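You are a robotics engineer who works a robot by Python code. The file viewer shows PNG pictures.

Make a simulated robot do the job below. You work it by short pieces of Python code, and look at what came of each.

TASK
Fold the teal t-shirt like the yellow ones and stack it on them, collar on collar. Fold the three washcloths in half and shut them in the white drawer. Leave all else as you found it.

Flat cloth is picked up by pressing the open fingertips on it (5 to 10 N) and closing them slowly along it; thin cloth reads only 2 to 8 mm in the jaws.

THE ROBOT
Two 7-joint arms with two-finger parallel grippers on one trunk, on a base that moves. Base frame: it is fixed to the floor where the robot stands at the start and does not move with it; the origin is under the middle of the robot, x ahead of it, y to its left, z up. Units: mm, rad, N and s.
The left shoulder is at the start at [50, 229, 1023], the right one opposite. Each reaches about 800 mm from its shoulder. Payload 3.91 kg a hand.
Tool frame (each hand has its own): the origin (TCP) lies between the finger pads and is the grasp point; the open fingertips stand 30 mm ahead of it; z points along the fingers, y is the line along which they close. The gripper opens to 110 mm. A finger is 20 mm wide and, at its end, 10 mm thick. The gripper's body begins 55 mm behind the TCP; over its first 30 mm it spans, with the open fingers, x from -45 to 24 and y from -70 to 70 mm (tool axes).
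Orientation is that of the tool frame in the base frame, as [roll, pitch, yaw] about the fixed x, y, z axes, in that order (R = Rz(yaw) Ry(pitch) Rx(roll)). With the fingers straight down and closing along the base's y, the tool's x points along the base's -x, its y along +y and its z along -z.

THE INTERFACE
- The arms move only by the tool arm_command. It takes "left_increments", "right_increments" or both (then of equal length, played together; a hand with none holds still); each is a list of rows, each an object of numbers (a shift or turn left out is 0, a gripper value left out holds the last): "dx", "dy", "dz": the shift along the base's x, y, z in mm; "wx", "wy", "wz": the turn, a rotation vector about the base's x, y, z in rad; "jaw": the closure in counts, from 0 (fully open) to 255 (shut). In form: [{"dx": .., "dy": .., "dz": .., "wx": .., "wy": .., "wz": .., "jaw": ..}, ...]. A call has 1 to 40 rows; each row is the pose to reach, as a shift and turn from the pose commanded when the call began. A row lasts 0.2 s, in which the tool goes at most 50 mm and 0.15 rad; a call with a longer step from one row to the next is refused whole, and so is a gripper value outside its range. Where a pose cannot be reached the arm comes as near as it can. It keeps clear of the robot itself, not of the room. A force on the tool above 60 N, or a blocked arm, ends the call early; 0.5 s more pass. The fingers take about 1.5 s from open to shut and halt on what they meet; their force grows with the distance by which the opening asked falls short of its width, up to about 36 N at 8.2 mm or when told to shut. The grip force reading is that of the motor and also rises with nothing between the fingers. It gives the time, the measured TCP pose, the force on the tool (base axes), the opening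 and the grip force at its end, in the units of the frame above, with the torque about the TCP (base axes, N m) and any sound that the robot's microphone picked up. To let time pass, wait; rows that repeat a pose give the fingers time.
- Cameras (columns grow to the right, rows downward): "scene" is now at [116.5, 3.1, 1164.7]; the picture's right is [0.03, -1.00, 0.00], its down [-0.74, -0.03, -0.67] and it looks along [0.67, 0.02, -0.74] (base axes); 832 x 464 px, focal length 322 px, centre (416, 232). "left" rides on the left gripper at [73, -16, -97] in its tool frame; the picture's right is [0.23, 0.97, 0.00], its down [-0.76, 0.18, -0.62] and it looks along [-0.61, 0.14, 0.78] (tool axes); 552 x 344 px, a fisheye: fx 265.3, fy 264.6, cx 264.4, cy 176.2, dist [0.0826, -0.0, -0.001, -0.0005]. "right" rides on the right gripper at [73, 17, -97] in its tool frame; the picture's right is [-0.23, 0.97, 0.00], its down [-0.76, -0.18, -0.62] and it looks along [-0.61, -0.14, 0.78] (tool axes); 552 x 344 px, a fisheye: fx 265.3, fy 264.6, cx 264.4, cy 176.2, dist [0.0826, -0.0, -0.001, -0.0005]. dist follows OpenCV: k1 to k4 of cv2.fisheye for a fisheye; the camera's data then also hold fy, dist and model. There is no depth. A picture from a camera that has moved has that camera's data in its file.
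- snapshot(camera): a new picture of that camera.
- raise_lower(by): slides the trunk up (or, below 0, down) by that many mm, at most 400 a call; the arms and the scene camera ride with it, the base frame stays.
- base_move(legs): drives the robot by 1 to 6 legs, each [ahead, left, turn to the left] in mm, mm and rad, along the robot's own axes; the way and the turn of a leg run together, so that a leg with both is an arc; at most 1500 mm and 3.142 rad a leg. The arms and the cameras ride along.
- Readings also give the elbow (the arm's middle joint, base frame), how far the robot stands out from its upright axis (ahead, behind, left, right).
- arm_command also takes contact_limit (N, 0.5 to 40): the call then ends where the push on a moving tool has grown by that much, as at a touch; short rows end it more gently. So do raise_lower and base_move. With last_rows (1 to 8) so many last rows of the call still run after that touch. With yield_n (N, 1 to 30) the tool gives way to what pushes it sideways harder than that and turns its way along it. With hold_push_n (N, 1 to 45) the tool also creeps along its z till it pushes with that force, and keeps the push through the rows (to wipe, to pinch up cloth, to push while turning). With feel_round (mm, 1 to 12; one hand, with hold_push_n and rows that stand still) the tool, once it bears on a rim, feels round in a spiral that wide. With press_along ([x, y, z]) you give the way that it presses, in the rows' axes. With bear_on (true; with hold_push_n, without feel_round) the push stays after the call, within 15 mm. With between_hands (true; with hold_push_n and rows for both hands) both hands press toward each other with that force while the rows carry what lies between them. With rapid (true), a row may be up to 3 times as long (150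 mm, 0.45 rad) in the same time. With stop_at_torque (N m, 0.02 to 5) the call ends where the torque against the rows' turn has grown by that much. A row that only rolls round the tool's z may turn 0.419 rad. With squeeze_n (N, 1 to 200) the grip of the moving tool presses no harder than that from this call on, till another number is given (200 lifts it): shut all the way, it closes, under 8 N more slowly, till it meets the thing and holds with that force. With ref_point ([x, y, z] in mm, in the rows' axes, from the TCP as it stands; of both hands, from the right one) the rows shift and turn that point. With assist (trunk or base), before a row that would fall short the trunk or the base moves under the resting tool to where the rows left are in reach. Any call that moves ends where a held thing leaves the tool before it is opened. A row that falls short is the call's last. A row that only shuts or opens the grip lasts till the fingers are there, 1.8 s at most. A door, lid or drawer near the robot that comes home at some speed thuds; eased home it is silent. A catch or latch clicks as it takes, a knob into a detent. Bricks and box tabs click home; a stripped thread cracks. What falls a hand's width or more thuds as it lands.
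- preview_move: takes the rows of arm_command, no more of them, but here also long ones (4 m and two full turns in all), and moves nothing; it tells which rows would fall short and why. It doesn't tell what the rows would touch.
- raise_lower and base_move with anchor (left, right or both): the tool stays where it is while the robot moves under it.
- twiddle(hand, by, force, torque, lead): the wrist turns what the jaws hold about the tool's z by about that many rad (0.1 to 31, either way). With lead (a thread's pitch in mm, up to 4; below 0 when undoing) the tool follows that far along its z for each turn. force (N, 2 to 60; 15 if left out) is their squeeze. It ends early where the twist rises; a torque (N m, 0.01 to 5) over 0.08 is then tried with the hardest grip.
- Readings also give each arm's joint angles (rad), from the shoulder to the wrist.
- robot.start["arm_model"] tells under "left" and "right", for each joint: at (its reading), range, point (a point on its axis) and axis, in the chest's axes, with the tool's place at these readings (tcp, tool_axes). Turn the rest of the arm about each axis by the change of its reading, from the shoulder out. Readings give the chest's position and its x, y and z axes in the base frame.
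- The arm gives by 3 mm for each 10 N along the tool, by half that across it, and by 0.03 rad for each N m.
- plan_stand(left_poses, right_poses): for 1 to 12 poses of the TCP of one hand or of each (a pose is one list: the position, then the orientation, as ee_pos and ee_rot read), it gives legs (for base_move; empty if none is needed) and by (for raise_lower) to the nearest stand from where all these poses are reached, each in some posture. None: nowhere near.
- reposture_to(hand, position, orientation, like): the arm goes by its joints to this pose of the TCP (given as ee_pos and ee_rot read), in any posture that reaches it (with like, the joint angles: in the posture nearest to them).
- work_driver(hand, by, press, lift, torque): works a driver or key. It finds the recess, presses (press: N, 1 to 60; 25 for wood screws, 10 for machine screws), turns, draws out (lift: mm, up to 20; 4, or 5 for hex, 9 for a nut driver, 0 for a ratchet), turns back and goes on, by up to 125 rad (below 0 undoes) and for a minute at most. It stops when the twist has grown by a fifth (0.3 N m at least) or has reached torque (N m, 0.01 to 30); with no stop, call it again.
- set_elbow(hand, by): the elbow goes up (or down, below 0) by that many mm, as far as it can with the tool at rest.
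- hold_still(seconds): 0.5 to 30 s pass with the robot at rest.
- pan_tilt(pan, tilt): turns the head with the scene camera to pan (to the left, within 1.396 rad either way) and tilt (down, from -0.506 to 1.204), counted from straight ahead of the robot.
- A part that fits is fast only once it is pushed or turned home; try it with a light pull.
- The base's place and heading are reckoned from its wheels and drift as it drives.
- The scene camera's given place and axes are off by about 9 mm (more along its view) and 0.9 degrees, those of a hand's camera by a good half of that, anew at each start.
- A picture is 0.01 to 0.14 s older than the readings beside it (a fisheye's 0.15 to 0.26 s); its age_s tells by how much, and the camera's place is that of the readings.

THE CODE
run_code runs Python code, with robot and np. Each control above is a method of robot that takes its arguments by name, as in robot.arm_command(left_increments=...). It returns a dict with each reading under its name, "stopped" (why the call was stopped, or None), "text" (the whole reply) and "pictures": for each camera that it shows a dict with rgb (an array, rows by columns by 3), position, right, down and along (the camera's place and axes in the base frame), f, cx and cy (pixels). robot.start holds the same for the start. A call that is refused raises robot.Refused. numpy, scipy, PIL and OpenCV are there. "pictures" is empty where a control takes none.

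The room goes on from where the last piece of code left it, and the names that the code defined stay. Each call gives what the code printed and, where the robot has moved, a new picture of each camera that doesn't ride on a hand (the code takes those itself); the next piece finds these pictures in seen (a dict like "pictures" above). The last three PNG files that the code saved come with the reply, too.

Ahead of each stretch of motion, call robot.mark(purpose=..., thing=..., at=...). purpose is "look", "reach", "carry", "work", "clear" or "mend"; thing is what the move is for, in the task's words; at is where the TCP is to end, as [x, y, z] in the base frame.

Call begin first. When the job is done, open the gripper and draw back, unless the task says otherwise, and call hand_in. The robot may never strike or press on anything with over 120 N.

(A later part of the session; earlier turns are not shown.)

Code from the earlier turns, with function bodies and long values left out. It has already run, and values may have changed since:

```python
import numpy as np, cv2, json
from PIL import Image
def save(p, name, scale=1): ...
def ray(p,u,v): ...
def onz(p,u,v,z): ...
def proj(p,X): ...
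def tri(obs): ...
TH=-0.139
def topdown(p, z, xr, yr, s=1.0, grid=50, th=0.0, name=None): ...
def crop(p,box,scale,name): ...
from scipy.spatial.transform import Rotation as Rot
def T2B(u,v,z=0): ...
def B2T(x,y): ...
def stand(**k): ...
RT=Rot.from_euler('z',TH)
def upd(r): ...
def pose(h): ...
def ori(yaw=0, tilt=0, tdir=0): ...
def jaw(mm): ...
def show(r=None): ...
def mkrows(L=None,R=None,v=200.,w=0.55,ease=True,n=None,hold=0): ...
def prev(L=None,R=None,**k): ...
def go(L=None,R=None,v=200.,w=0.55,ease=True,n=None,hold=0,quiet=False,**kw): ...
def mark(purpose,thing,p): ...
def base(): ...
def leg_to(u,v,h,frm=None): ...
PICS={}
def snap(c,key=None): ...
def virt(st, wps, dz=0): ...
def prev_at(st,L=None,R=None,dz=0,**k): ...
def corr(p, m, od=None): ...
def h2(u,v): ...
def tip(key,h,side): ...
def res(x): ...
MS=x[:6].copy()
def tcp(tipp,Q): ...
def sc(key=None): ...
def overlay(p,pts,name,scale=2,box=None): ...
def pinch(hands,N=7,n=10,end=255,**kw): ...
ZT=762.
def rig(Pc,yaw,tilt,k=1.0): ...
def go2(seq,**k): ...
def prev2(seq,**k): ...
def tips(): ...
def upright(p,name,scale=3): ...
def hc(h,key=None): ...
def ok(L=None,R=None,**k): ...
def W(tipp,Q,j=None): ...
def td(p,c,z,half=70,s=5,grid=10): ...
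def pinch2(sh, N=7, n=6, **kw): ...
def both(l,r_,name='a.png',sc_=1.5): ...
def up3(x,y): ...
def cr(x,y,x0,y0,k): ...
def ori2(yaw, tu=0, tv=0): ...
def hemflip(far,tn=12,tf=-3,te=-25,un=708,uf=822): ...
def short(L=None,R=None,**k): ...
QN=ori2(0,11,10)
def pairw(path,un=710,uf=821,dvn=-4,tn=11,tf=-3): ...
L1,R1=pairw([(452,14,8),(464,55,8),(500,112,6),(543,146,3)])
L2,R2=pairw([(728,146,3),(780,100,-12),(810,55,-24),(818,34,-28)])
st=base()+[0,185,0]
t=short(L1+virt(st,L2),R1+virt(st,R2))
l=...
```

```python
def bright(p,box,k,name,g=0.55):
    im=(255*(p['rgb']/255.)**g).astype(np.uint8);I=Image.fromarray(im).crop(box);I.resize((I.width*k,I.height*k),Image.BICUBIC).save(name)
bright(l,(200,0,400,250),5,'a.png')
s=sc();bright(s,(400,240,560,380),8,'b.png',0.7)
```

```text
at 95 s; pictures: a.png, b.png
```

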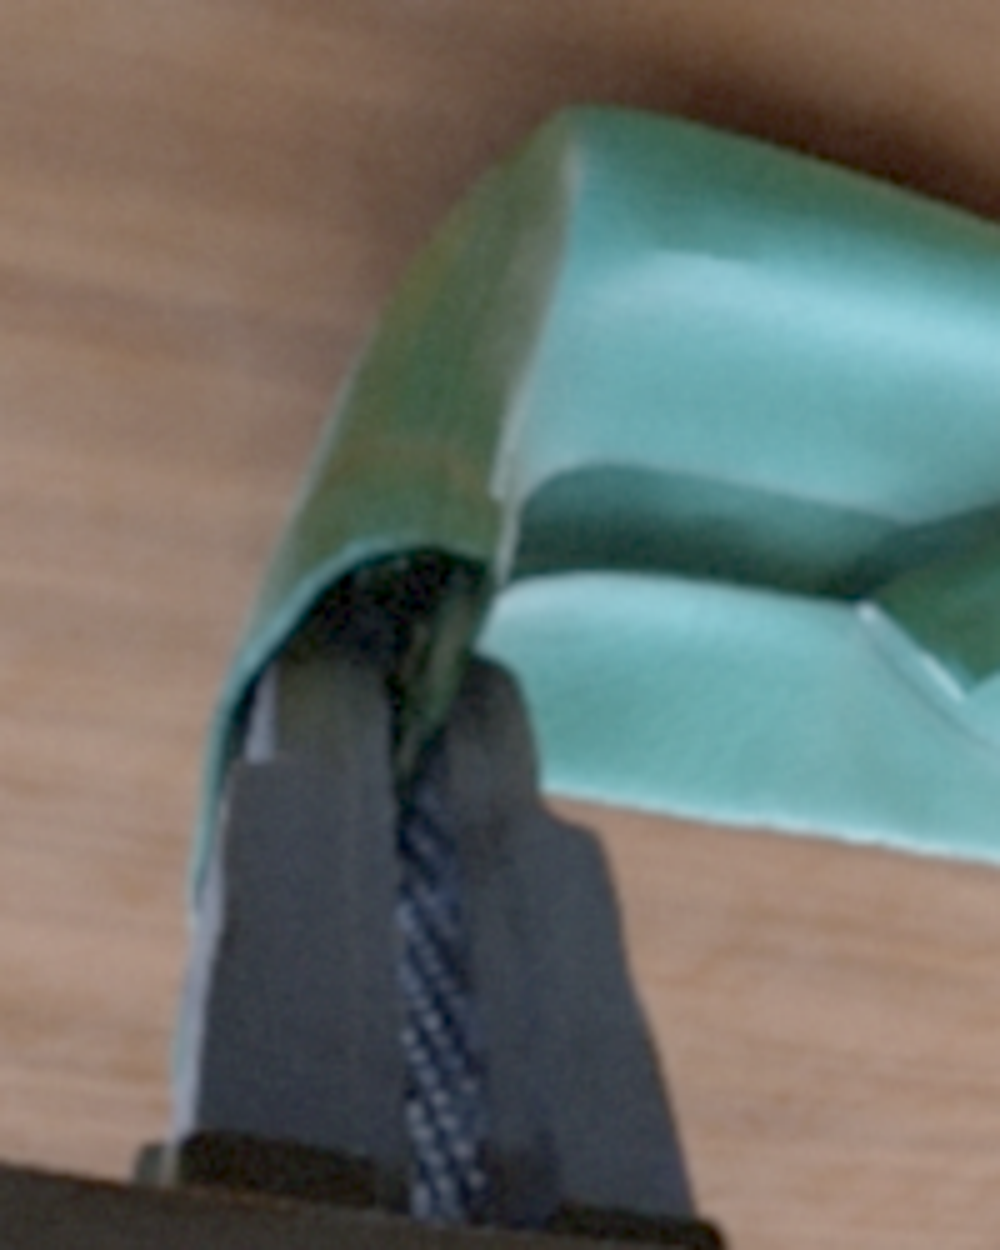

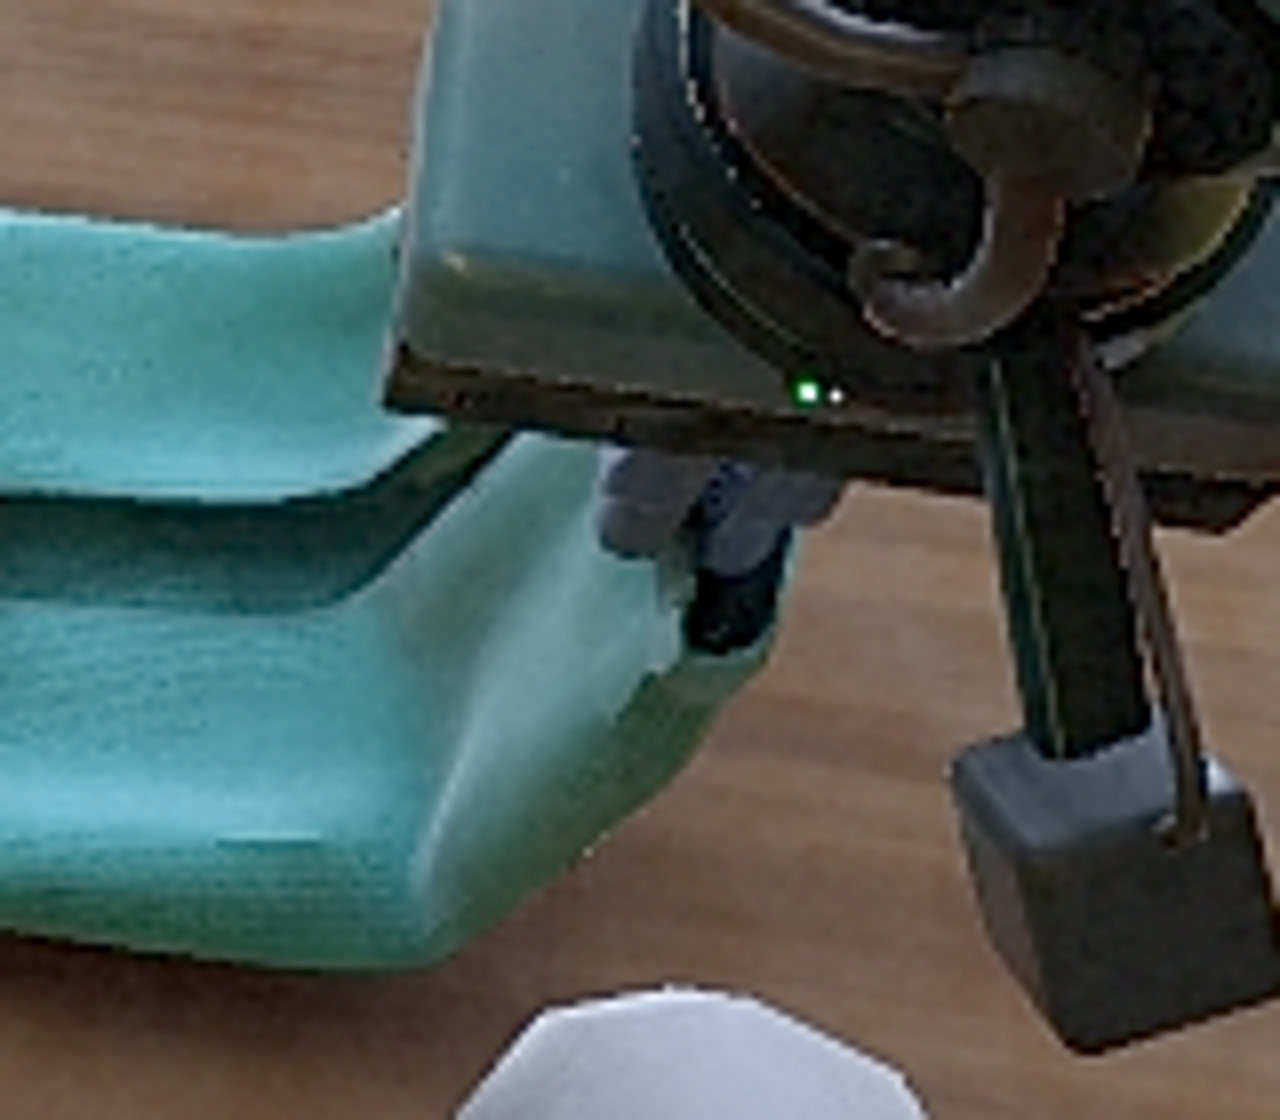

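```python
mark('work','teal t-shirt',L2[-1][0])
b0=base()
r=upd(robot.base_move(legs=[leg_to(b0[0],b0[1]+185,b0[2])]));show(r);print(tips())
if r['stopped'] is None:
    l=hc('left');r_=hc('right');both(l,r_,'b.png')
    L2,R2=pairw([(778,102,-12),(806,58,-24),(814,38,-28)])
    t=short(L2,R2);print(t)
    if t=='OK':
        go(L2,R2,v=90)
        l=hc('left');r_=hc('right');both(l,r_)
        s=sc();topdown(s,ZT+15,(600,950),(560,920),3,50,TH,'c.png');
```

```text
t=97.0 stopped=None
 left p=[705.6 723.4 934. ] z=[ 0.19  0.05 -0.98] F=[ 0.7 -0.1 -0.2] open=4.0 grip=9.7 q=[ 1.57  0.09 -1.68  1.94 -1.77  1.57 -1.29]
 right p=[824.  725.3 937.6] z=[-0.05  0.05 -1.  ] F=[-0.6 -0.1  0.1] open=4.2 grip=36.1 q=[ 1.57  0.39 -1.65  1.62 -1.51  1.46  1.22]
 base [378.4 767.4] h=-0.009 chest z=1152 out=[560.0, 300.0, 300.0, 390.0]
 stops so far: 1
[array([711.2, 724.9, 904.6]), array([822.3, 726.9, 907.7])]
OK
t=100.0 stopped=None
 left p=[704.  824.8 826.2] z=[ 0.19 -0.46 -0.87] F=[ 0.5 -0.  -0.4] open=4.0 grip=10.1 q=[ 1.21  0.78 -1.82  2.23 -2.33  0.87 -1.44]
 right p=[821.7 828.7 826.8] z=[-0.05 -0.47 -0.88] F=[-0.3 -0.1  0.1] open=4.0 grip=36.2 q=[ 1.38 -0.36 -1.94  0.79 -1.62  1.7   1.19]
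 base [378.4 767.7] h=-0.009 chest z=1152 out=[550.0, 300.0, 500.0, 300.0]
 left joints allow a turn about the tool's z of: [2.443, -5.585]
 right joints allow a turn about the tool's z of: [1.745, -4.189]
 stops so far: 1
at 100 s; pictures: scene, b.png, a.png, c.png
```

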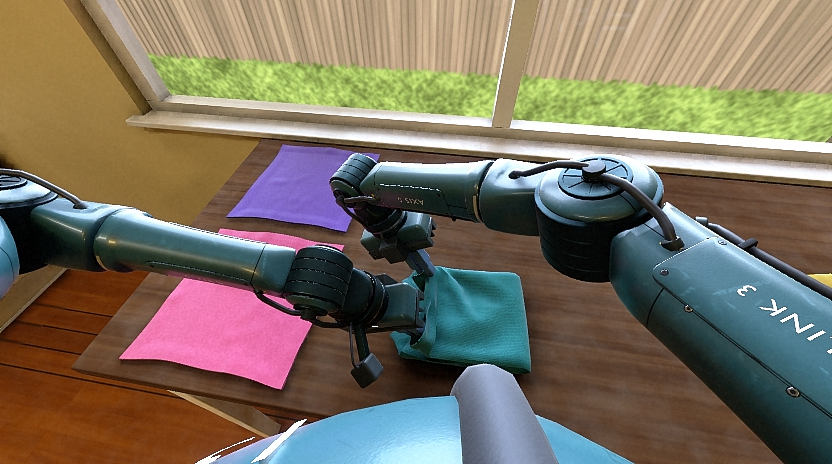

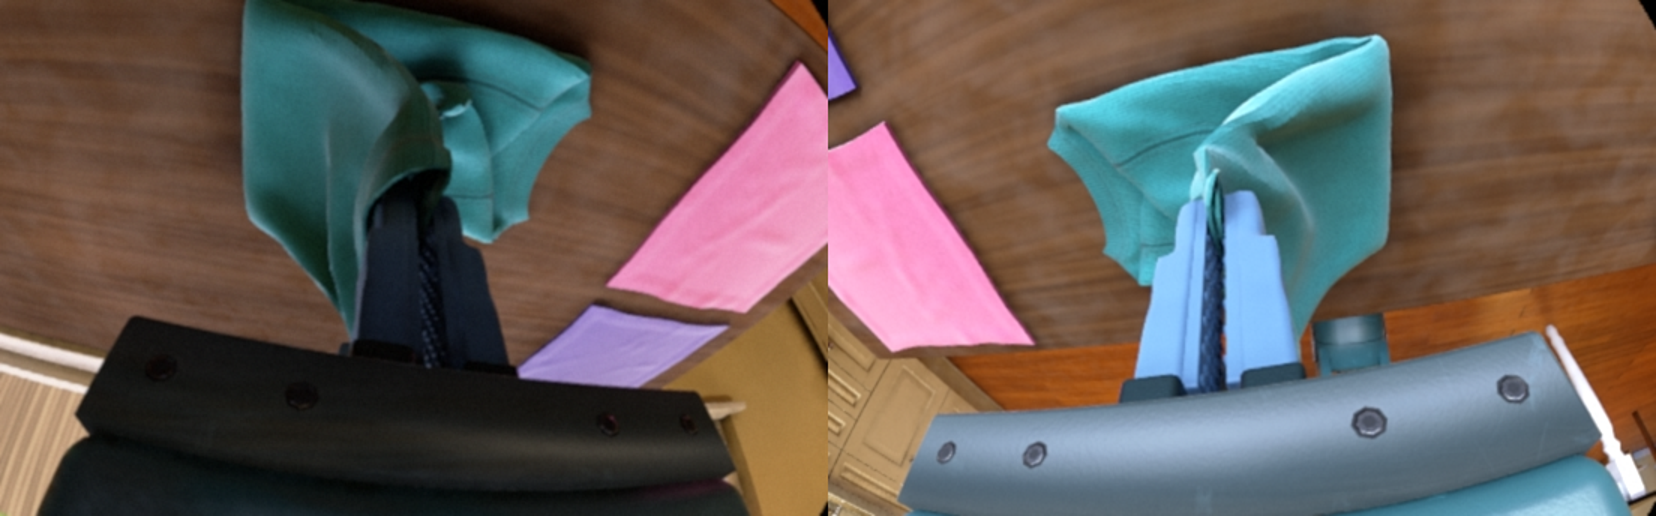

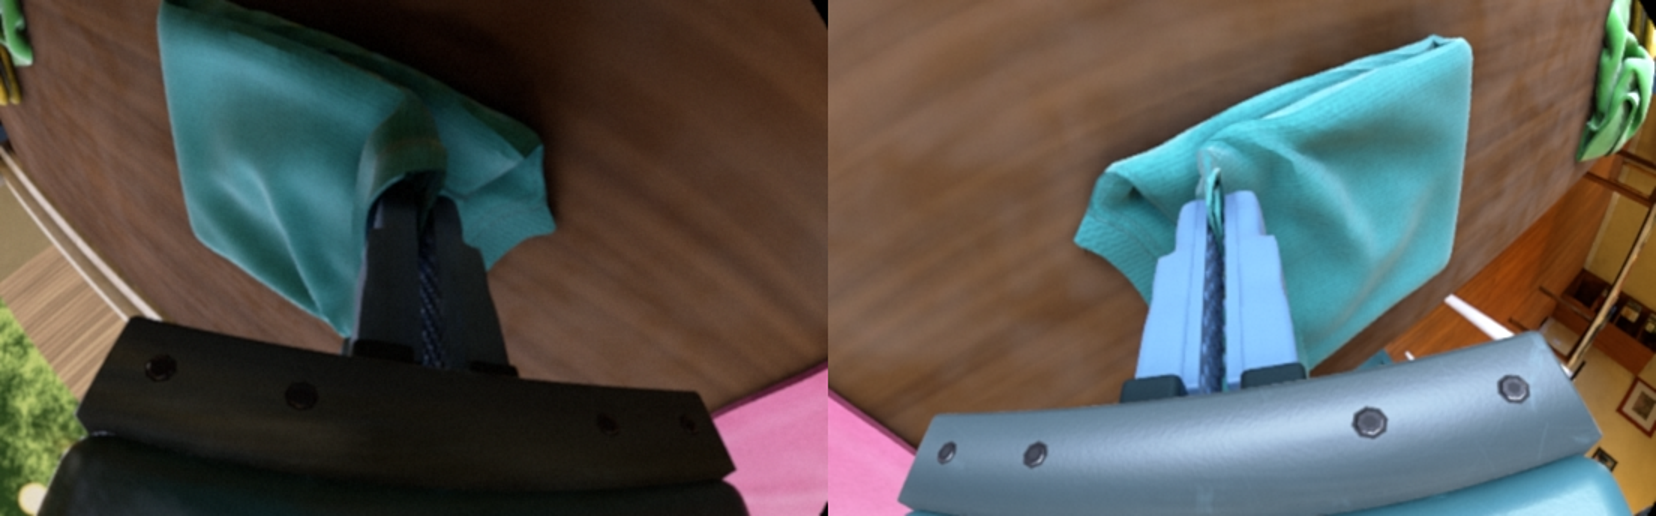

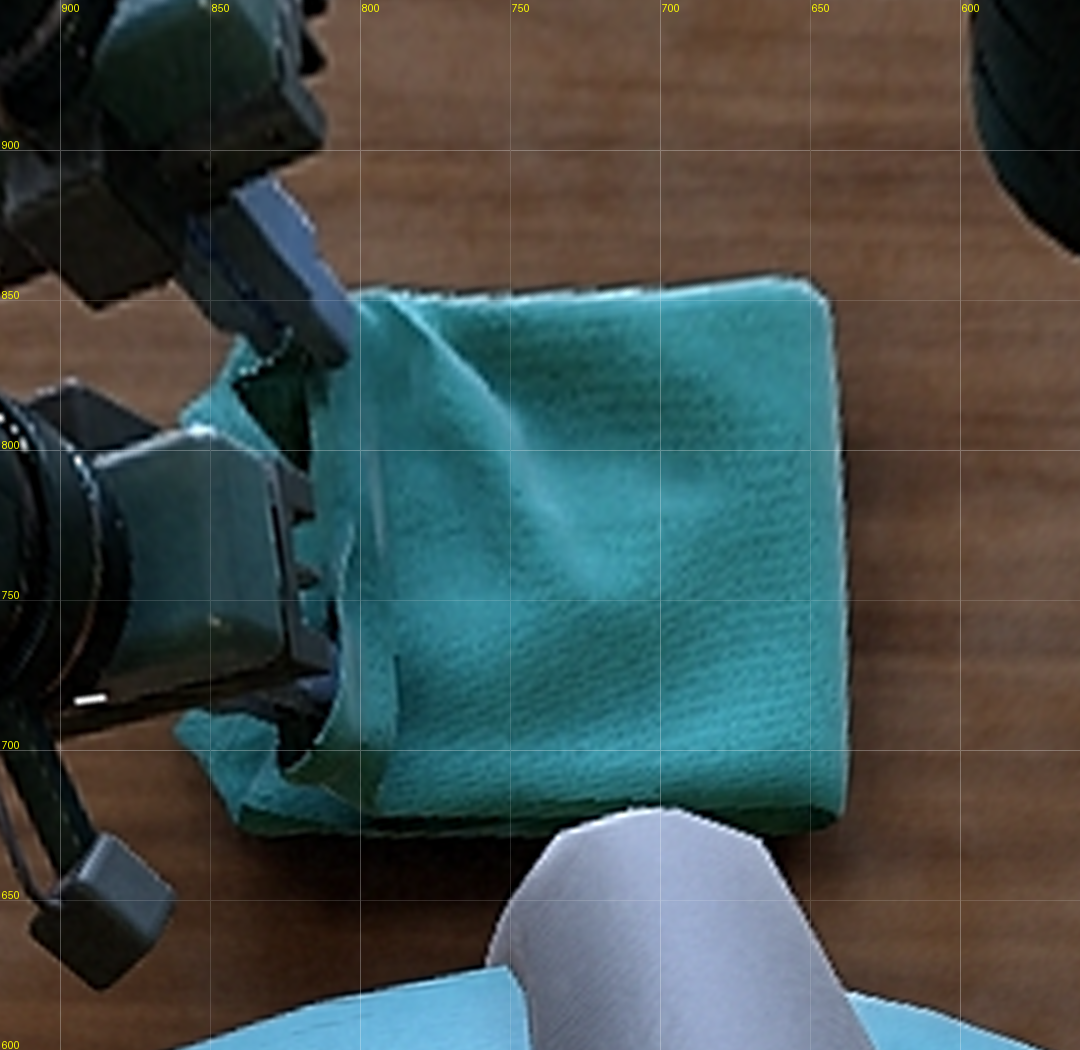

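```python
L1,R1=pairw([(819,29,-28)])
L2,R2=pairw([(822,30,-27),(838,38,-22),(846,70,-14),(820,110,-5)])
L2=[(p,q,j) for (p,q,_),j in zip(L2,(jaw(14),jaw(16),jaw(24),jaw(44)))];R2=[(p,q,j) for (p,q,_),j in zip(R2,(jaw(14),jaw(16),jaw(24),jaw(44)))]
t=short(L1+L2,R1+R2,v=60);print(t)
if t=='OK':
    go(L1,R1,n=2,ease=False,quiet=True)
    mark('clear','teal t-shirt',L2[-1][0])
    go(L2[:1],R2[:1],n=3,ease=False,quiet=True)
    go(L2[1:],R2[1:],v=80)
    l=hc('left');r_=hc('right');both(l,r_)
    s=sc();topdown(s,ZT+15,(600,950),(560,920),3,50,TH,'c.png');
```

```text
OK
t=104.7 stopped=None
 left p=[704.3 818.2 900.9] z=[ 0.19 -0.08 -0.98] F=[ 0.3  0.  -0.4] open=42.6 grip=0.0 q=[ 1.5   0.5  -1.75  2.24 -1.96  1.4  -1.34]
 right p=[822.5 822.  902.6] z=[-0.05 -0.09 -0.99] F=[ 0.2 -0.1 -0.3] open=42.4 grip=0.1 q=[ 1.53  0.   -1.72  1.29 -1.54  1.52  1.29]
 base [378.4 767.7] h=-0.009 chest z=1153 out=[560.0, 300.0, 430.0, 300.0]
 left joints allow a turn about the tool's z of: [1.745, -4.712]
 right joints allow a turn about the tool's z of: [1.745, -4.189]
 stops so far: 1
at 105 s; pictures: scene, a.png, c.png
```

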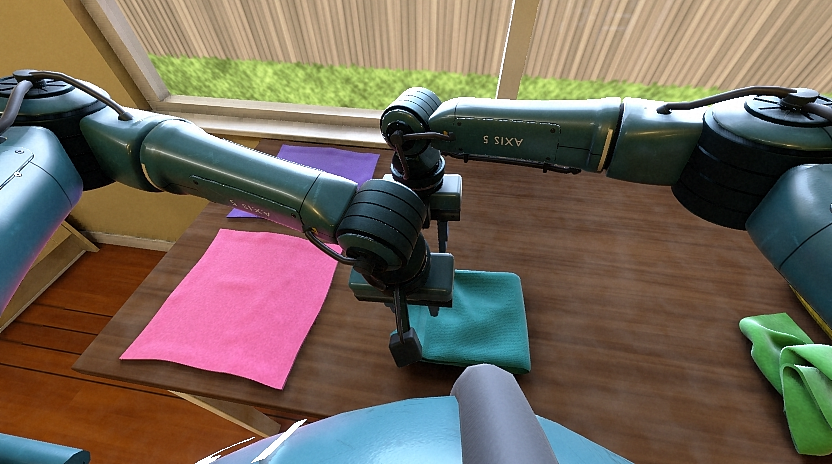

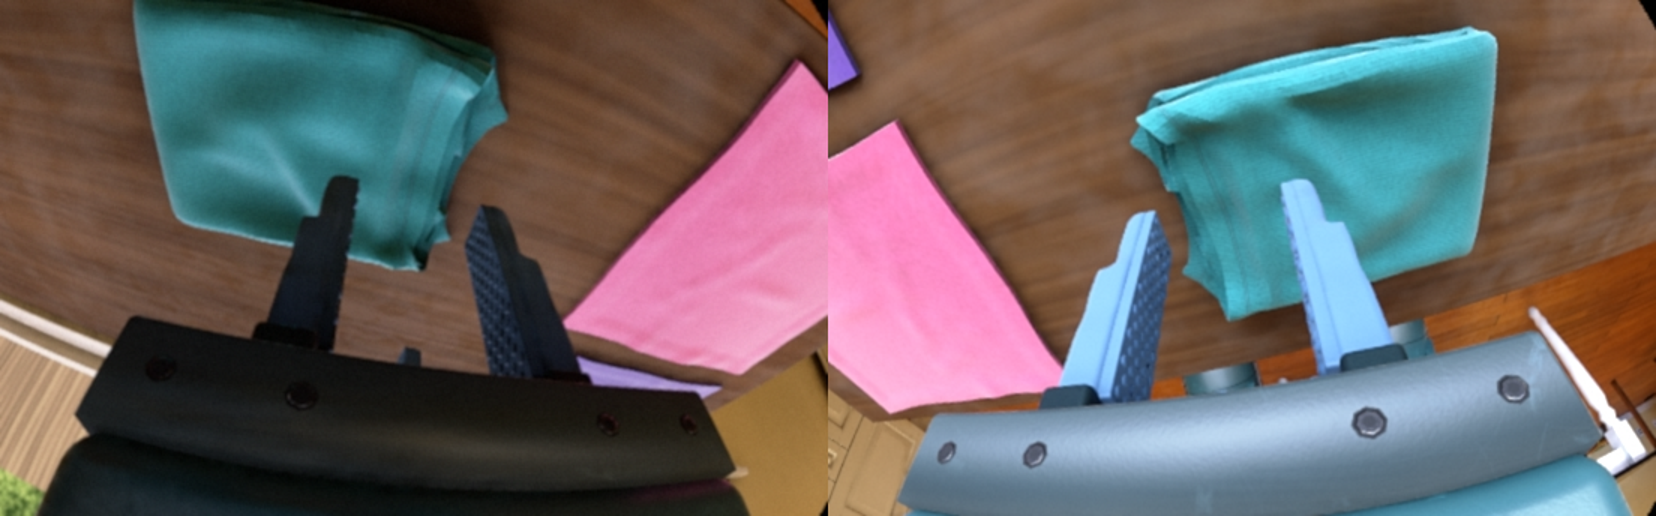

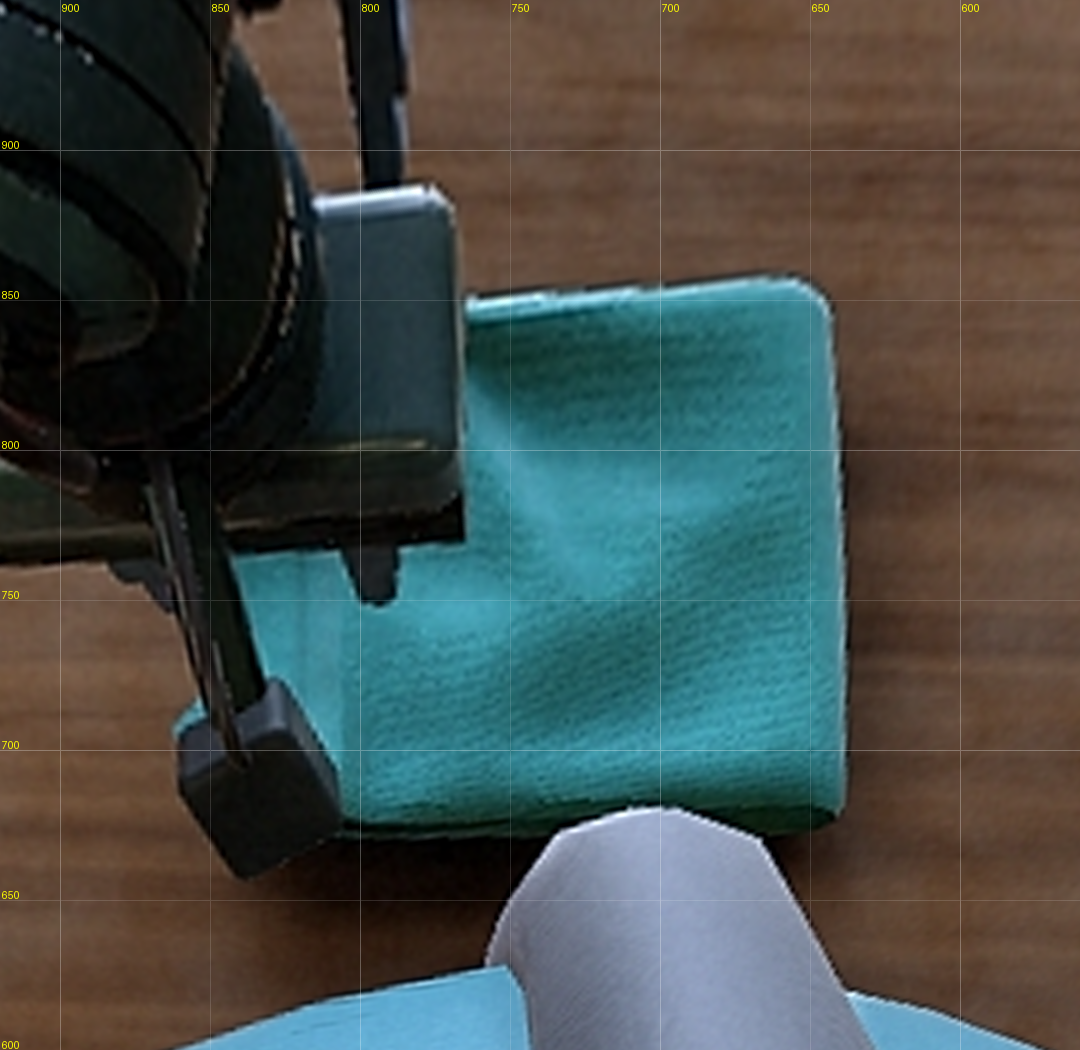

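```python
topdown(corr(PICS['s3'],MS),ZT+36,(700,1000),(-130,220),4,20,TH,'a.png')
def P6(tipp,Q): return [float(x) for x in T2B(*tcp(tipp,Q))]+[float(x) for x in (RT*Q).as_euler('xyz')]
def stand(**k):
    r=robot.plan_stand(**k)
    if r['legs'] is None: return None
    x,y,h=base()
    for a,l_,t in r['legs']:
        x+=np.cos(h)*a-np.sin(h)*l_; y+=np.sin(h)*a+np.cos(h)*l_; h+=t
    return round(x),round(y),round(h,2),r['by']
for v0 in (-50,50,150,250):
    for uu in (800,850,900,950,1000):
        print(v0,uu,stand(left_poses=[P6((uu,v0+200,800),ori(90))],right_poses=[P6((uu,v0-200,800),ori(-90))]))
```

```text
-50 800 (297, 18, np.float64(-0.01), -100.0)
-50 850 (297, 18, np.float64(-0.01), -100.0)
-50 900 (373, 168, np.float64(-0.01), -300.0)
-50 950 None
-50 1000 None
50 800 (297, 93, np.float64(-0.01), 0.0)
50 850 (297, 93, np.float64(-0.01), -100.0)
50 900 (373, 168, np.float64(-0.01), -300.0)
50 950 (373, 168, np.float64(-0.01), -300.0)
50 1000 None
150 800 (298, 168, np.float64(-0.01), 0.0)
150 850 (373, 168, np.float64(-0.01), -300.0)
150 900 (373, 168, np.float64(-0.01), -300.0)
150 950 (373, 168, np.float64(-0.01), -300.0)
150 1000 None
250 800 (376, 543, np.float64(-0.01), 0.0)
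250 850 (374, 318, np.float64(-0.01), -300.0)
250 900 (374, 243, np.float64(-0.01), -300.0)
250 950 (375, 393, np.float64(-0.01), -200.0)
250 1000 None
at 105 s; pictures: scene, a.png
```

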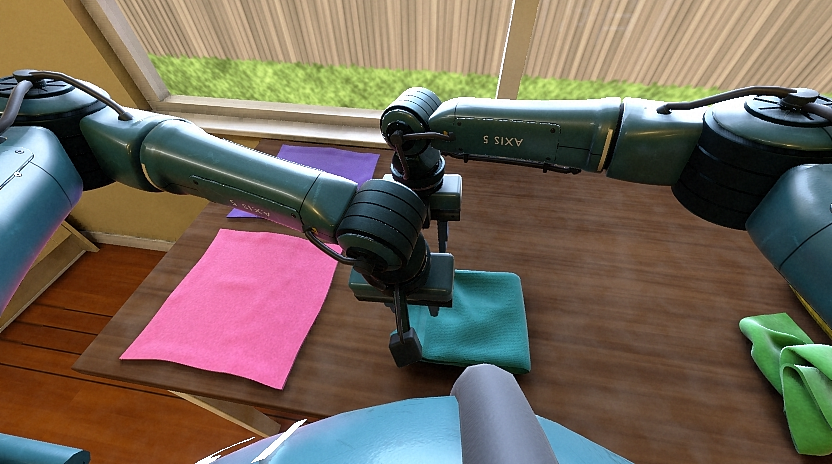

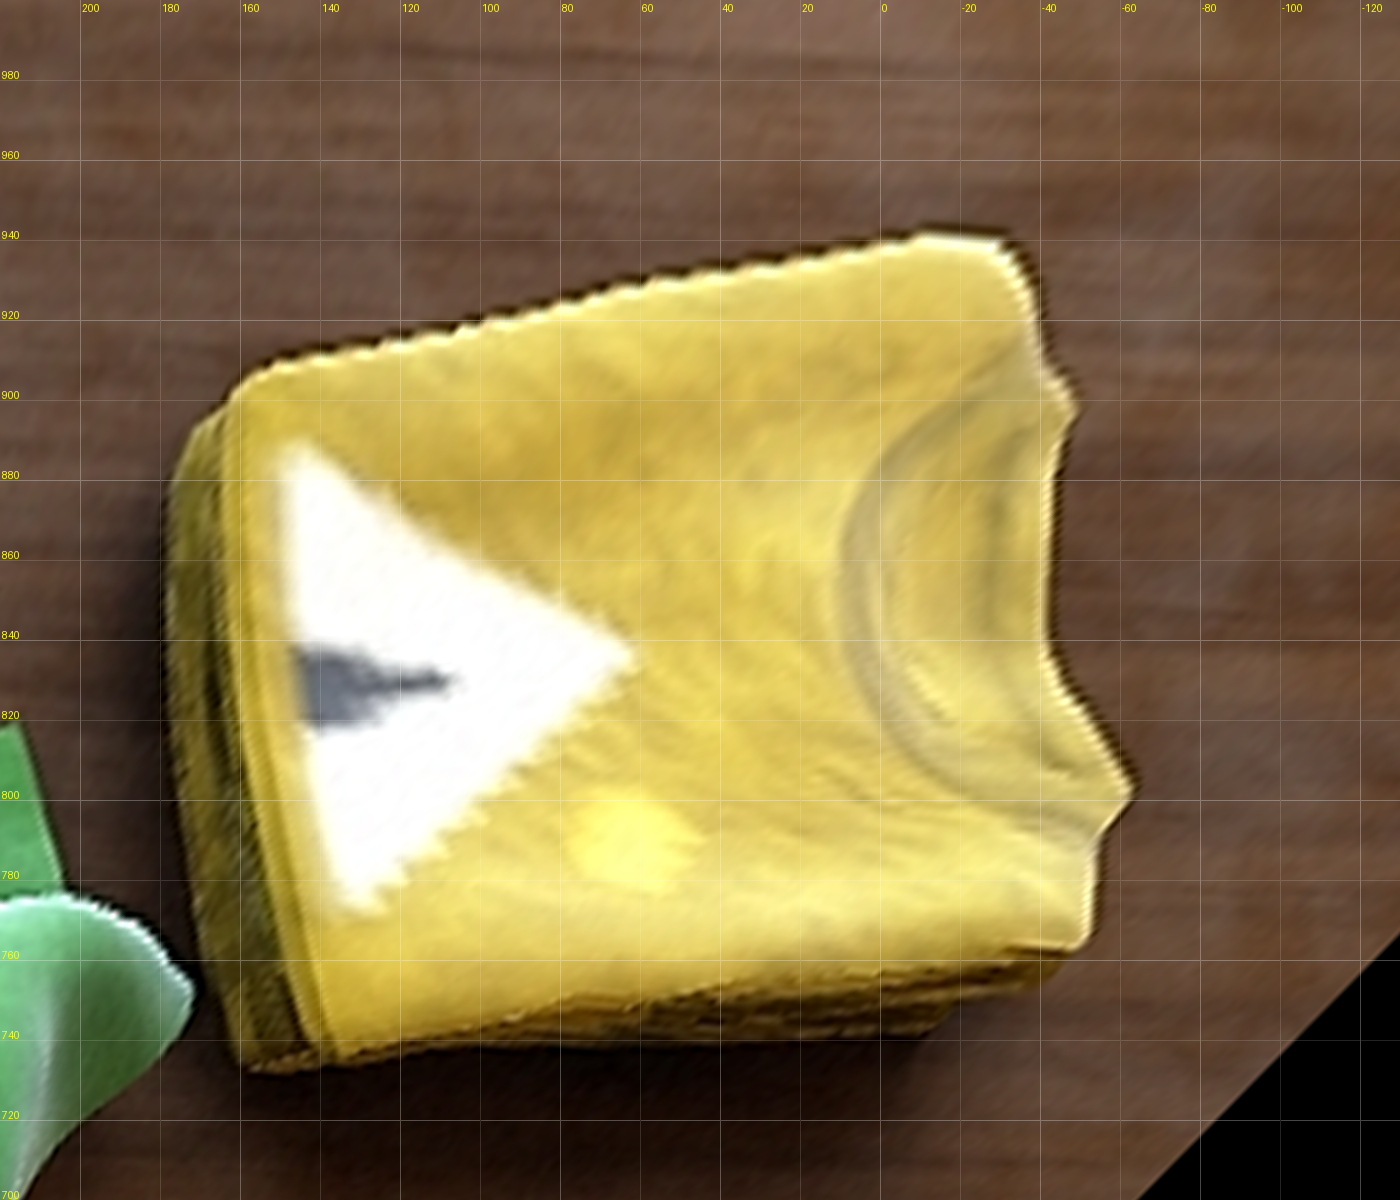

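```python
YS=7.5
def drape(path,tn,tf,c=(825,155),half=55,zt=None,ys=None):
    # path: (distance from the stack's fold end along +v', height over the stack top, lean toward +v')
    Z=Rot.from_euler('z',YS if ys is None else ys,degrees=True);zt=ZT+38 if zt is None else zt
    L=[W(np.r_[c,zt]+Z.apply([-half,d,z]),Z*ori2(0,tn,t)) for d,z,t in path]
    R=[W(np.r_[c,zt]+Z.apply([half,d,z]),Z*ori2(-180,tf,t)) for d,z,t in path]
    return L,R
path=[(-150,215,0),(-232,200,-10),(-130,110,-18),(-20,22,-28)]
for tn,tf in ((16,2),(26,12),(34,20)):
  for dz in (0,-120):
    for st in [(300,60,0),(300,100,0),(300,20,0.15),(300,140,-0.15)]:
        L,R=drape(path,tn,tf)
        print(tn,dz,st,short(virt(st,L,dz),virt(st,R,dz)))
```

```text
16 0 (300, 60, 0) 18: right: row 15, 16, 17, 18 (row 15: joint 2 at its end; short by 33.0 mm and 0.035 rad
16 0 (300, 100, 0) 18: right: row 16, 17, 18 (row 16: joint 2 at its end; short by 26.0 mm and 0.035 rad
16 0 (300, 20, 0.15) 19: right: row 16, 17, 18, 19 (row 16: joint 2 at its end; short by 13.0 mm and 0.017 rad
16 0 (300, 140, -0.15) 18: left: row 7, 8, 9, 10 (row 7: the arm would meet the other arm; short by 5.0 mm and 0.0 rad | right: row 11, 12, 14, 15, 16, 17, 18 (row 11: the arm would meet the other arm; short by 30.0 mm and 0.035 rad
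16 -120 (300, 60, 0) 24: left: row 10, 11, 12, 13, 14, 15 (row 10: the arm would meet the other arm; short by 7.0 mm and 0.0 rad | right: row 15, 20, 21, 22, 23, 24 (row 15: the arm would meet the other arm; short by 11.0 mm and 0.017 rad
16 -120 (300, 100, 0) 23: left: row 11, 12, 13, 14, 15 (row 11: the arm would meet the other arm; short by 13.0 mm and 0.017 rad | right: row 14, 15, 21, 22, 23 (row 14: the arm would meet the other arm; short by 11.0 mm and 0.052 rad
16 -120 (300, 20, 0.15) 24: left: row 14 (row 14: the arm would meet the other arm; short by 16.0 mm and 0.052 rad | right: row 21, 22, 23, 24 (row 21: joint 2 at its end; short by 15.0 mm and 0.017 rad
16 -120 (300, 140, -0.15) 23: left: row 9, 10 (row 9: the arm would meet the other arm; short by 24.0 mm and 0.035 rad | right: row 9, 10, 11, 12, 13, 14, 20, 21, 22, 23 (row 9: the arm would meet the other arm; short by 12.0 mm and 0.017 rad
26 0 (300, 60, 0) 18: right: row 16, 17, 18 (row 16: joint 2 at its end; short by 13.0 mm and 0.017 rad
26 0 (300, 100, 0) 18: right: row 18 (row 18: joint 2 at its end; short by 15.0 mm and 0.017 rad
26 0 (300, 20, 0.15) 18: right: row 17, 18 (row 17: joint 2 at its end; short by 27.0 mm and 0.035 rad
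26 0 (300, 140, -0.15) 18: right: row 17, 18 (row 17: joint 2 at its end; short by 26.0 mm and 0.035 rad
26 -120 (300, 60, 0) 24: right: row 22, 23, 24 (row 22: joint 2 at its end; short by 8.0 mm and 0.017 rad
26 -120 (300, 100, 0) OK
26 -120 (300, 20, 0.15) 24: right: row 23, 24 (row 23: joint 2 at its end; short by 12.0 mm and 0.017 rad
26 -120 (300, 140, -0.15) 23: left: row 11, 12, 13, 14 (row 11: the arm would meet the other arm; short by 14.0 mm and 0.017 rad | right: row 22, 23 (row 22: joint 2 at its end; short by 11.0 mm and 0.017 rad
34 0 (300, 60, 0) 18: right: row 17, 18 (row 17: joint 2 at its end; short by 10.0 mm and 0.017 rad
34 0 (300, 100, 0) OK
34 0 (300, 20, 0.15) 18: right: row 18 (row 18: joint 2 at its end; short by 11.0 mm and 0.017 rad
34 0 (300, 140, -0.15) 18: right: row 18 (row 18: joint 2 at its end; short by 4.0 mm and 0.0 rad
34 -120 (300, 60, 0) 23: right: row 23 (row 23: joint 2 at its end; short by 9.0 mm and 0.017 rad
34 -120 (300, 100, 0) OK
34 -120 (300, 20, 0.15) OK
34 -120 (300, 140, -0.15) 23: left: row 13, 14 (row 13: the arm would meet the other arm; short by 32.0 mm and 0.07 rad
at 105 s; pictures: scene
```

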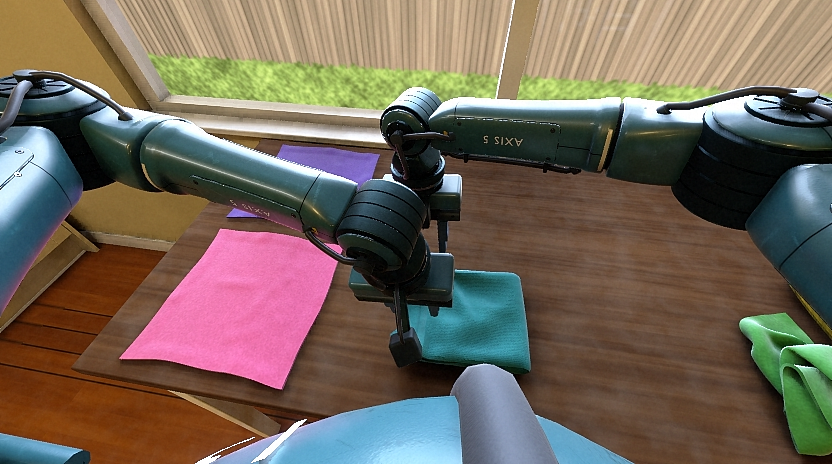

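```python
TN,TF=29,15
path=[(-150,235,0),(-235,195,-10),(-130,110,-18),(-20,22,-28),(0,30,-20),(10,80,-10)]
for st in [(300,110,0),(300,130,0),(300,150,0)]:
    L,R=drape(path,TN,TF);print(st,short(virt(st,L),virt(st,R)))
for st in [(300,600,0),(300,640,0)]:
    L,R=pairw([(660,70,15),(655,8,20),(670,8,20),(685,80,12),(720,190,4),(700,275,0)],un=708,uf=820,tn=TN,tf=TF)
    print(st,short(virt(st,L),virt(st,R)))
```

```text
(300, 110, 0) OK
(300, 130, 0) OK
(300, 150, 0) 23: left: row 11, 12 (row 11: joint 2 at its end; short by 26.0 mm and 0.052 rad
(300, 600, 0) OK
(300, 640, 0) OK
at 105 s; pictures: scene
```

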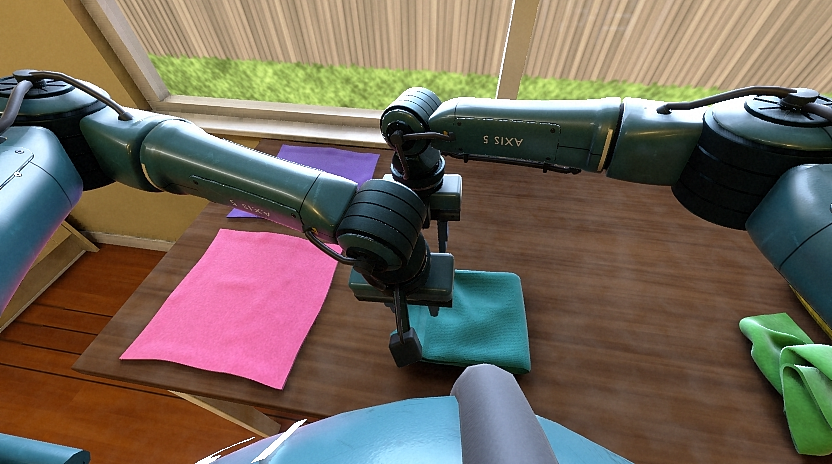

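```python
L1,R1=pairw([(662,80,12),(652,52,20)],un=708,uf=820,tn=TN,tf=TF)
L1=[(p,q,jaw(46)) for p,q,_ in L1];R1=[(p,q,jaw(46)) for p,q,_ in R1]
mark('reach','teal t-shirt',L1[-1][0])
r=upd(robot.base_move(legs=[leg_to(300,640,0)]));show(r)
s=sc('s8')
if r['stopped'] is None and ok(L1,R1):
    go(L1,R1,v=150)
    l=hc('left');r_=hc('right');both(l,r_)
    Image.fromarray(np.hstack([td(l,(730,660),ZT+12,80),td(r_,(800,660),ZT+12,80)])).save('c.png')
    topdown(s,ZT+36,(700,1000),(-130,220),3,20,TH,'b.png');
```

```text
t=106.5 stopped=None
 left p=[624.3 693.8 901.2] z=[ 0.19 -0.08 -0.98] F=[ 0.2 -0.1 -0.2] open=42.6 grip=0.0 q=[ 1.5   0.5  -1.75  2.24 -1.96  1.4  -1.34]
 right p=[742.6 698.2 902.3] z=[-0.05 -0.09 -0.99] F=[-0.2 -0.   0. ] open=42.4 grip=0.0 q=[ 1.53  0.   -1.72  1.29 -1.54  1.52  1.29]
 base [294.5 645.3] h=-0.005 chest z=1153 out=[560.0, 300.0, 430.0, 300.0]
 stops so far: 1
t=108.6 stopped=None
 left p=[693.1 638.5 839.1] z=[ 0.48  0.3  -0.82] F=[ 0.4 -0.   0. ] open=45.6 grip=0.1 q=[ 1.46  0.   -1.99  1.76 -2.17  1.64 -1.35]
 right p=[811.9 641.6 841.6] z=[ 0.26  0.33 -0.91] F=[ 0.1 -0.3  0.2] open=45.4 grip=0.1 q=[ 1.36  0.38 -1.72  1.51 -1.89  0.92  1.27]
 base [294.3 645. ] h=-0.005 chest z=1153 out=[590.0, 300.0, 300.0, 390.0]
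 left joints allow a turn about the tool's z of: [1.745, -4.712]
 right joints allow a turn about the tool's z of: [2.443, -4.363]
 stops so far: 1
at 109 s; pictures: scene, a.png, c.png, b.png
```

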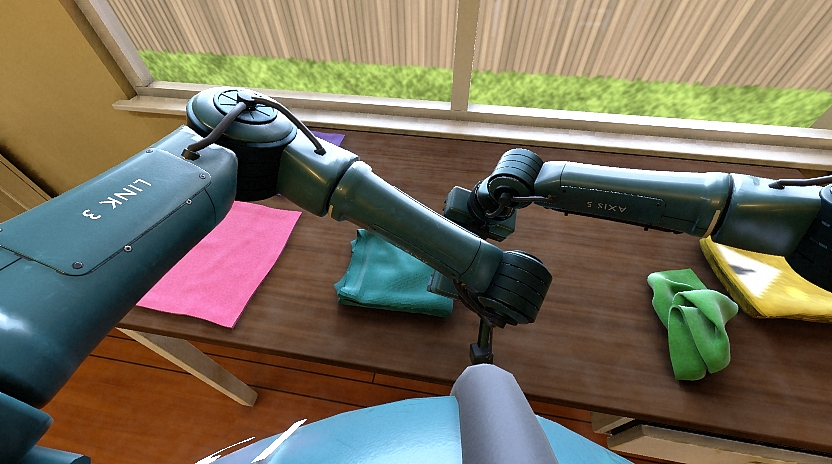

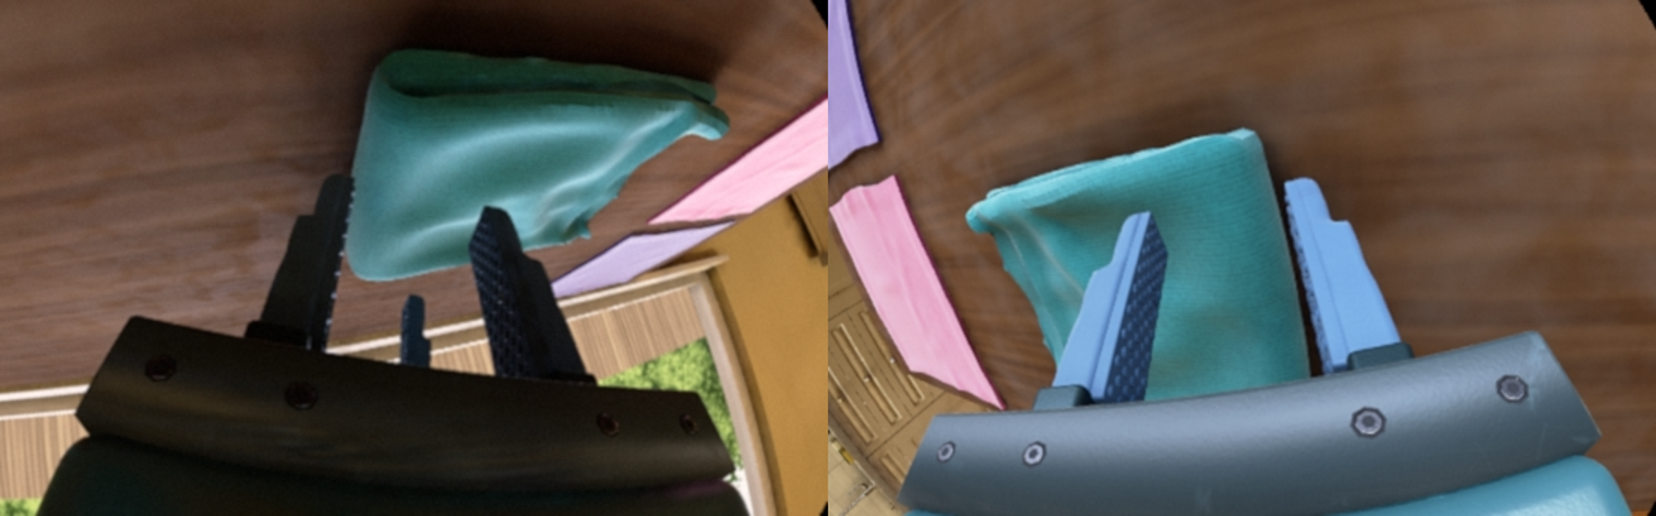

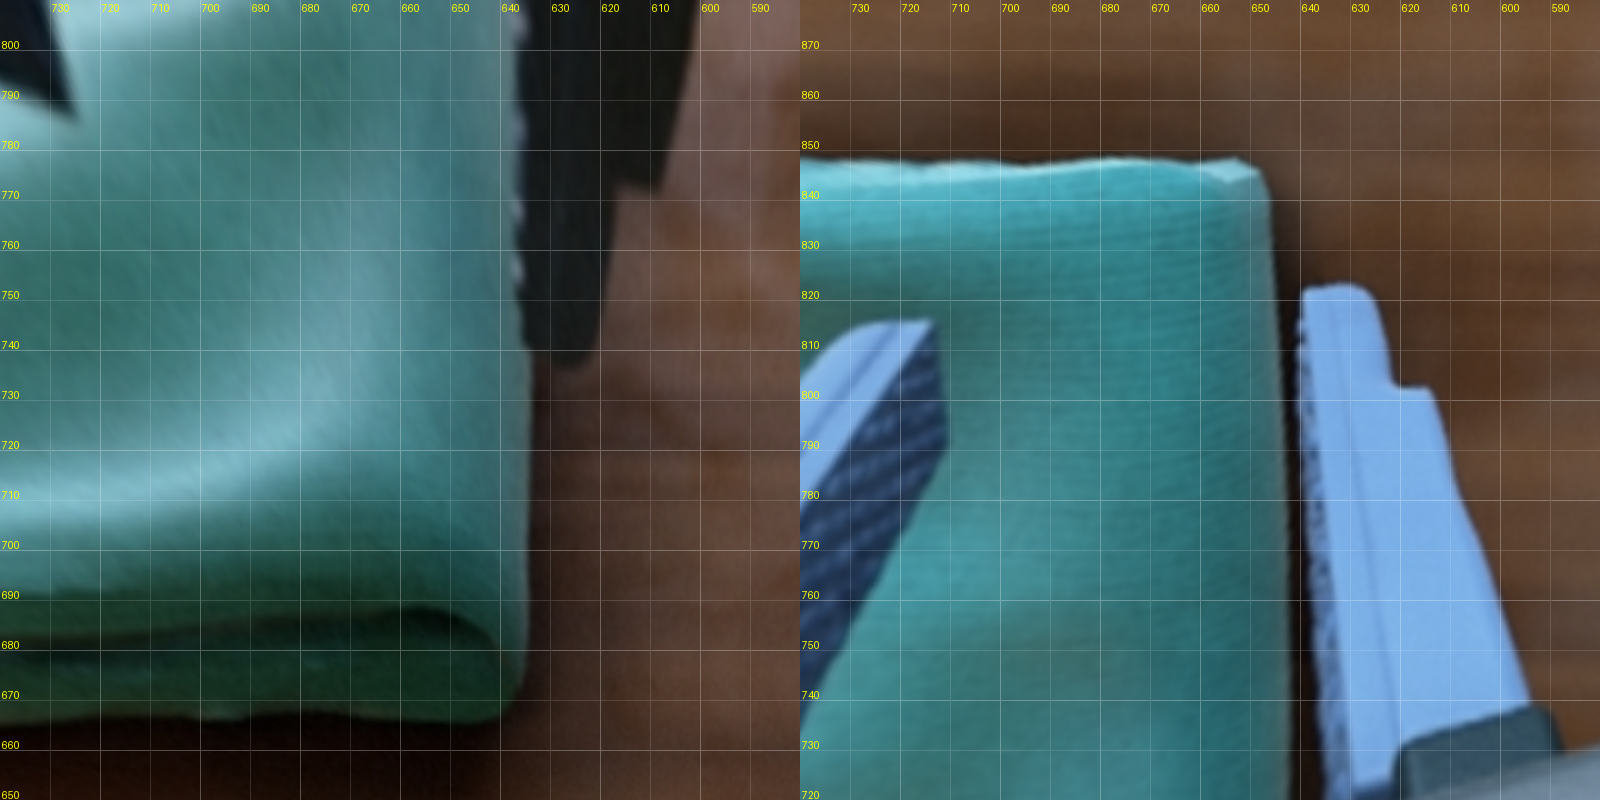

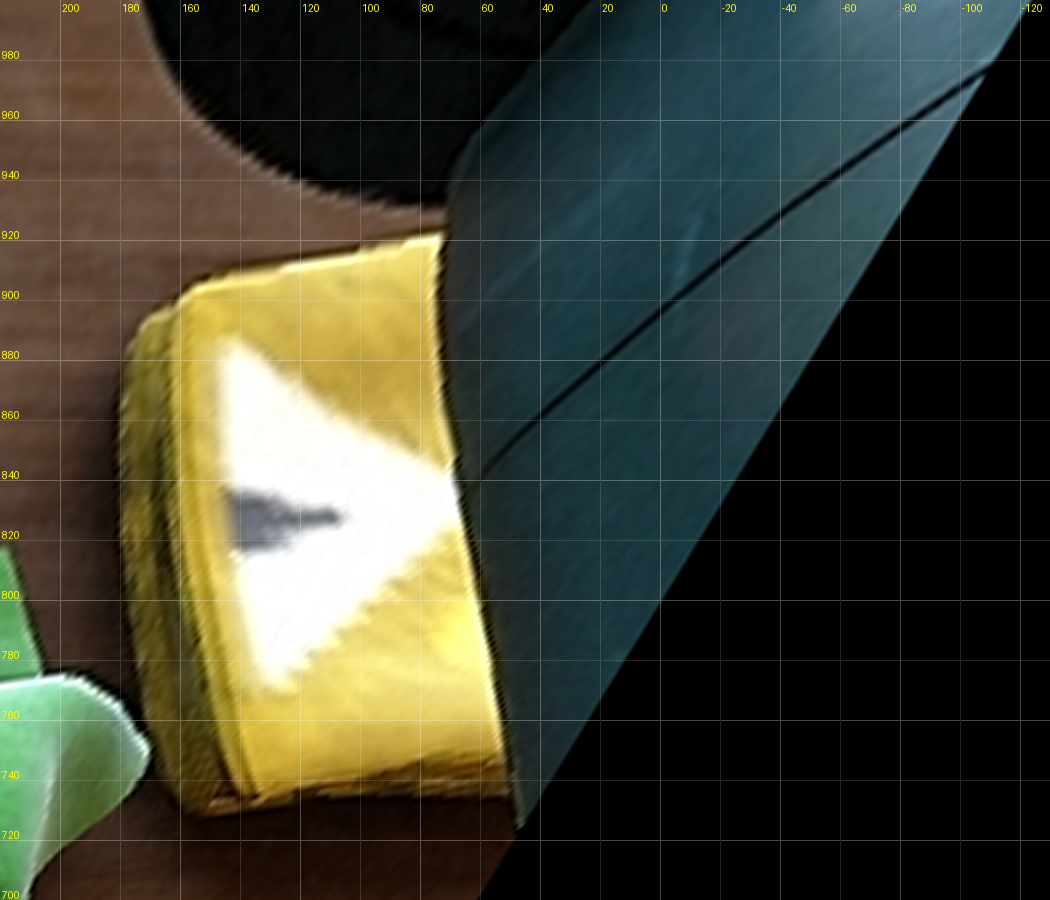

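```python
QN=ori2(0,23,35);QF=ori2(-180,9,35)
L1=[W((710,646,ZT+40),ori2(0,25,31),jaw(40)),W((711,648,ZT+23),QN,jaw(37))]
R1=[W((818,655,ZT+40),ori2(-180,11,31),jaw(40)),W((818,657,ZT+22),QF,jaw(37))]
t=short(L1,R1);print(t)
if t=='OK':
    mark('reach','teal t-shirt',L1[-1][0])
    go(L1,R1,v=45,w=0.3,ease=False)
    r=upd(robot.arm_command(left_increments=[{}],right_increments=[{}],hold_push_n=3,press_along=[0,0,-1]));show(r);print(tips())
    l=hc('left');r_=hc('right');bright(l,(120,0,480,260),4,'a.png',0.6);bright(r_,(100,0,460,260),4,'b.png',0.9)
```

```text
OK
t=110.4 stopped=None
 left p=[698.9 632.1 807.8] z=[ 0.39  0.53 -0.75] F=[0.6 0.1 0.1] open=38.0 grip=0.0 q=[ 1.39 -0.18 -2.06  1.44 -2.04  1.74 -1.52]
 right p=[813.4 639.2 808.1] z=[ 0.16  0.56 -0.81] F=[ 0.  -0.1 -0.1] open=36.4 grip=0.1 q=[ 1.19  0.44 -1.61  1.39 -1.62  0.72  0.9 ]
 base [294.3 645. ] h=-0.005 chest z=1153 out=[600.0, 300.0, 300.0, 410.0]
 left joints allow a turn about the tool's z of: [1.571, -2.793]
 right joints allow a turn about the tool's z of: [2.094, -3.84]
 stops so far: 1
t=111.0 stopped=None
 left p=[698.7 632.2 807. ] z=[ 0.39  0.53 -0.75] F=[ 0.6 -0.   0.1] open=38.0 grip=0.0 q=[ 1.38 -0.18 -2.06  1.44 -2.04  1.74 -1.52]
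 right p=[813.4 639.4 807. ] z=[ 0.16  0.56 -0.81] F=[-0.1  0.1  0. ] open=36.4 grip=0.1 q=[ 1.19  0.44 -1.61  1.39 -1.62  0.72  0.9 ]
 base [294.3 645. ] h=-0.005 chest z=1153 out=[600.0, 300.0, 300.0, 410.0]
 left joints allow a turn about the tool's z of: [1.571, -2.793]
 right joints allow a turn about the tool's z of: [2.094, -3.84]
 stops so far: 1
[array([710.5, 648. , 784.4]), array([818.2, 656.3, 782.7])]
at 111 s; pictures: scene, a.png, b.png
```

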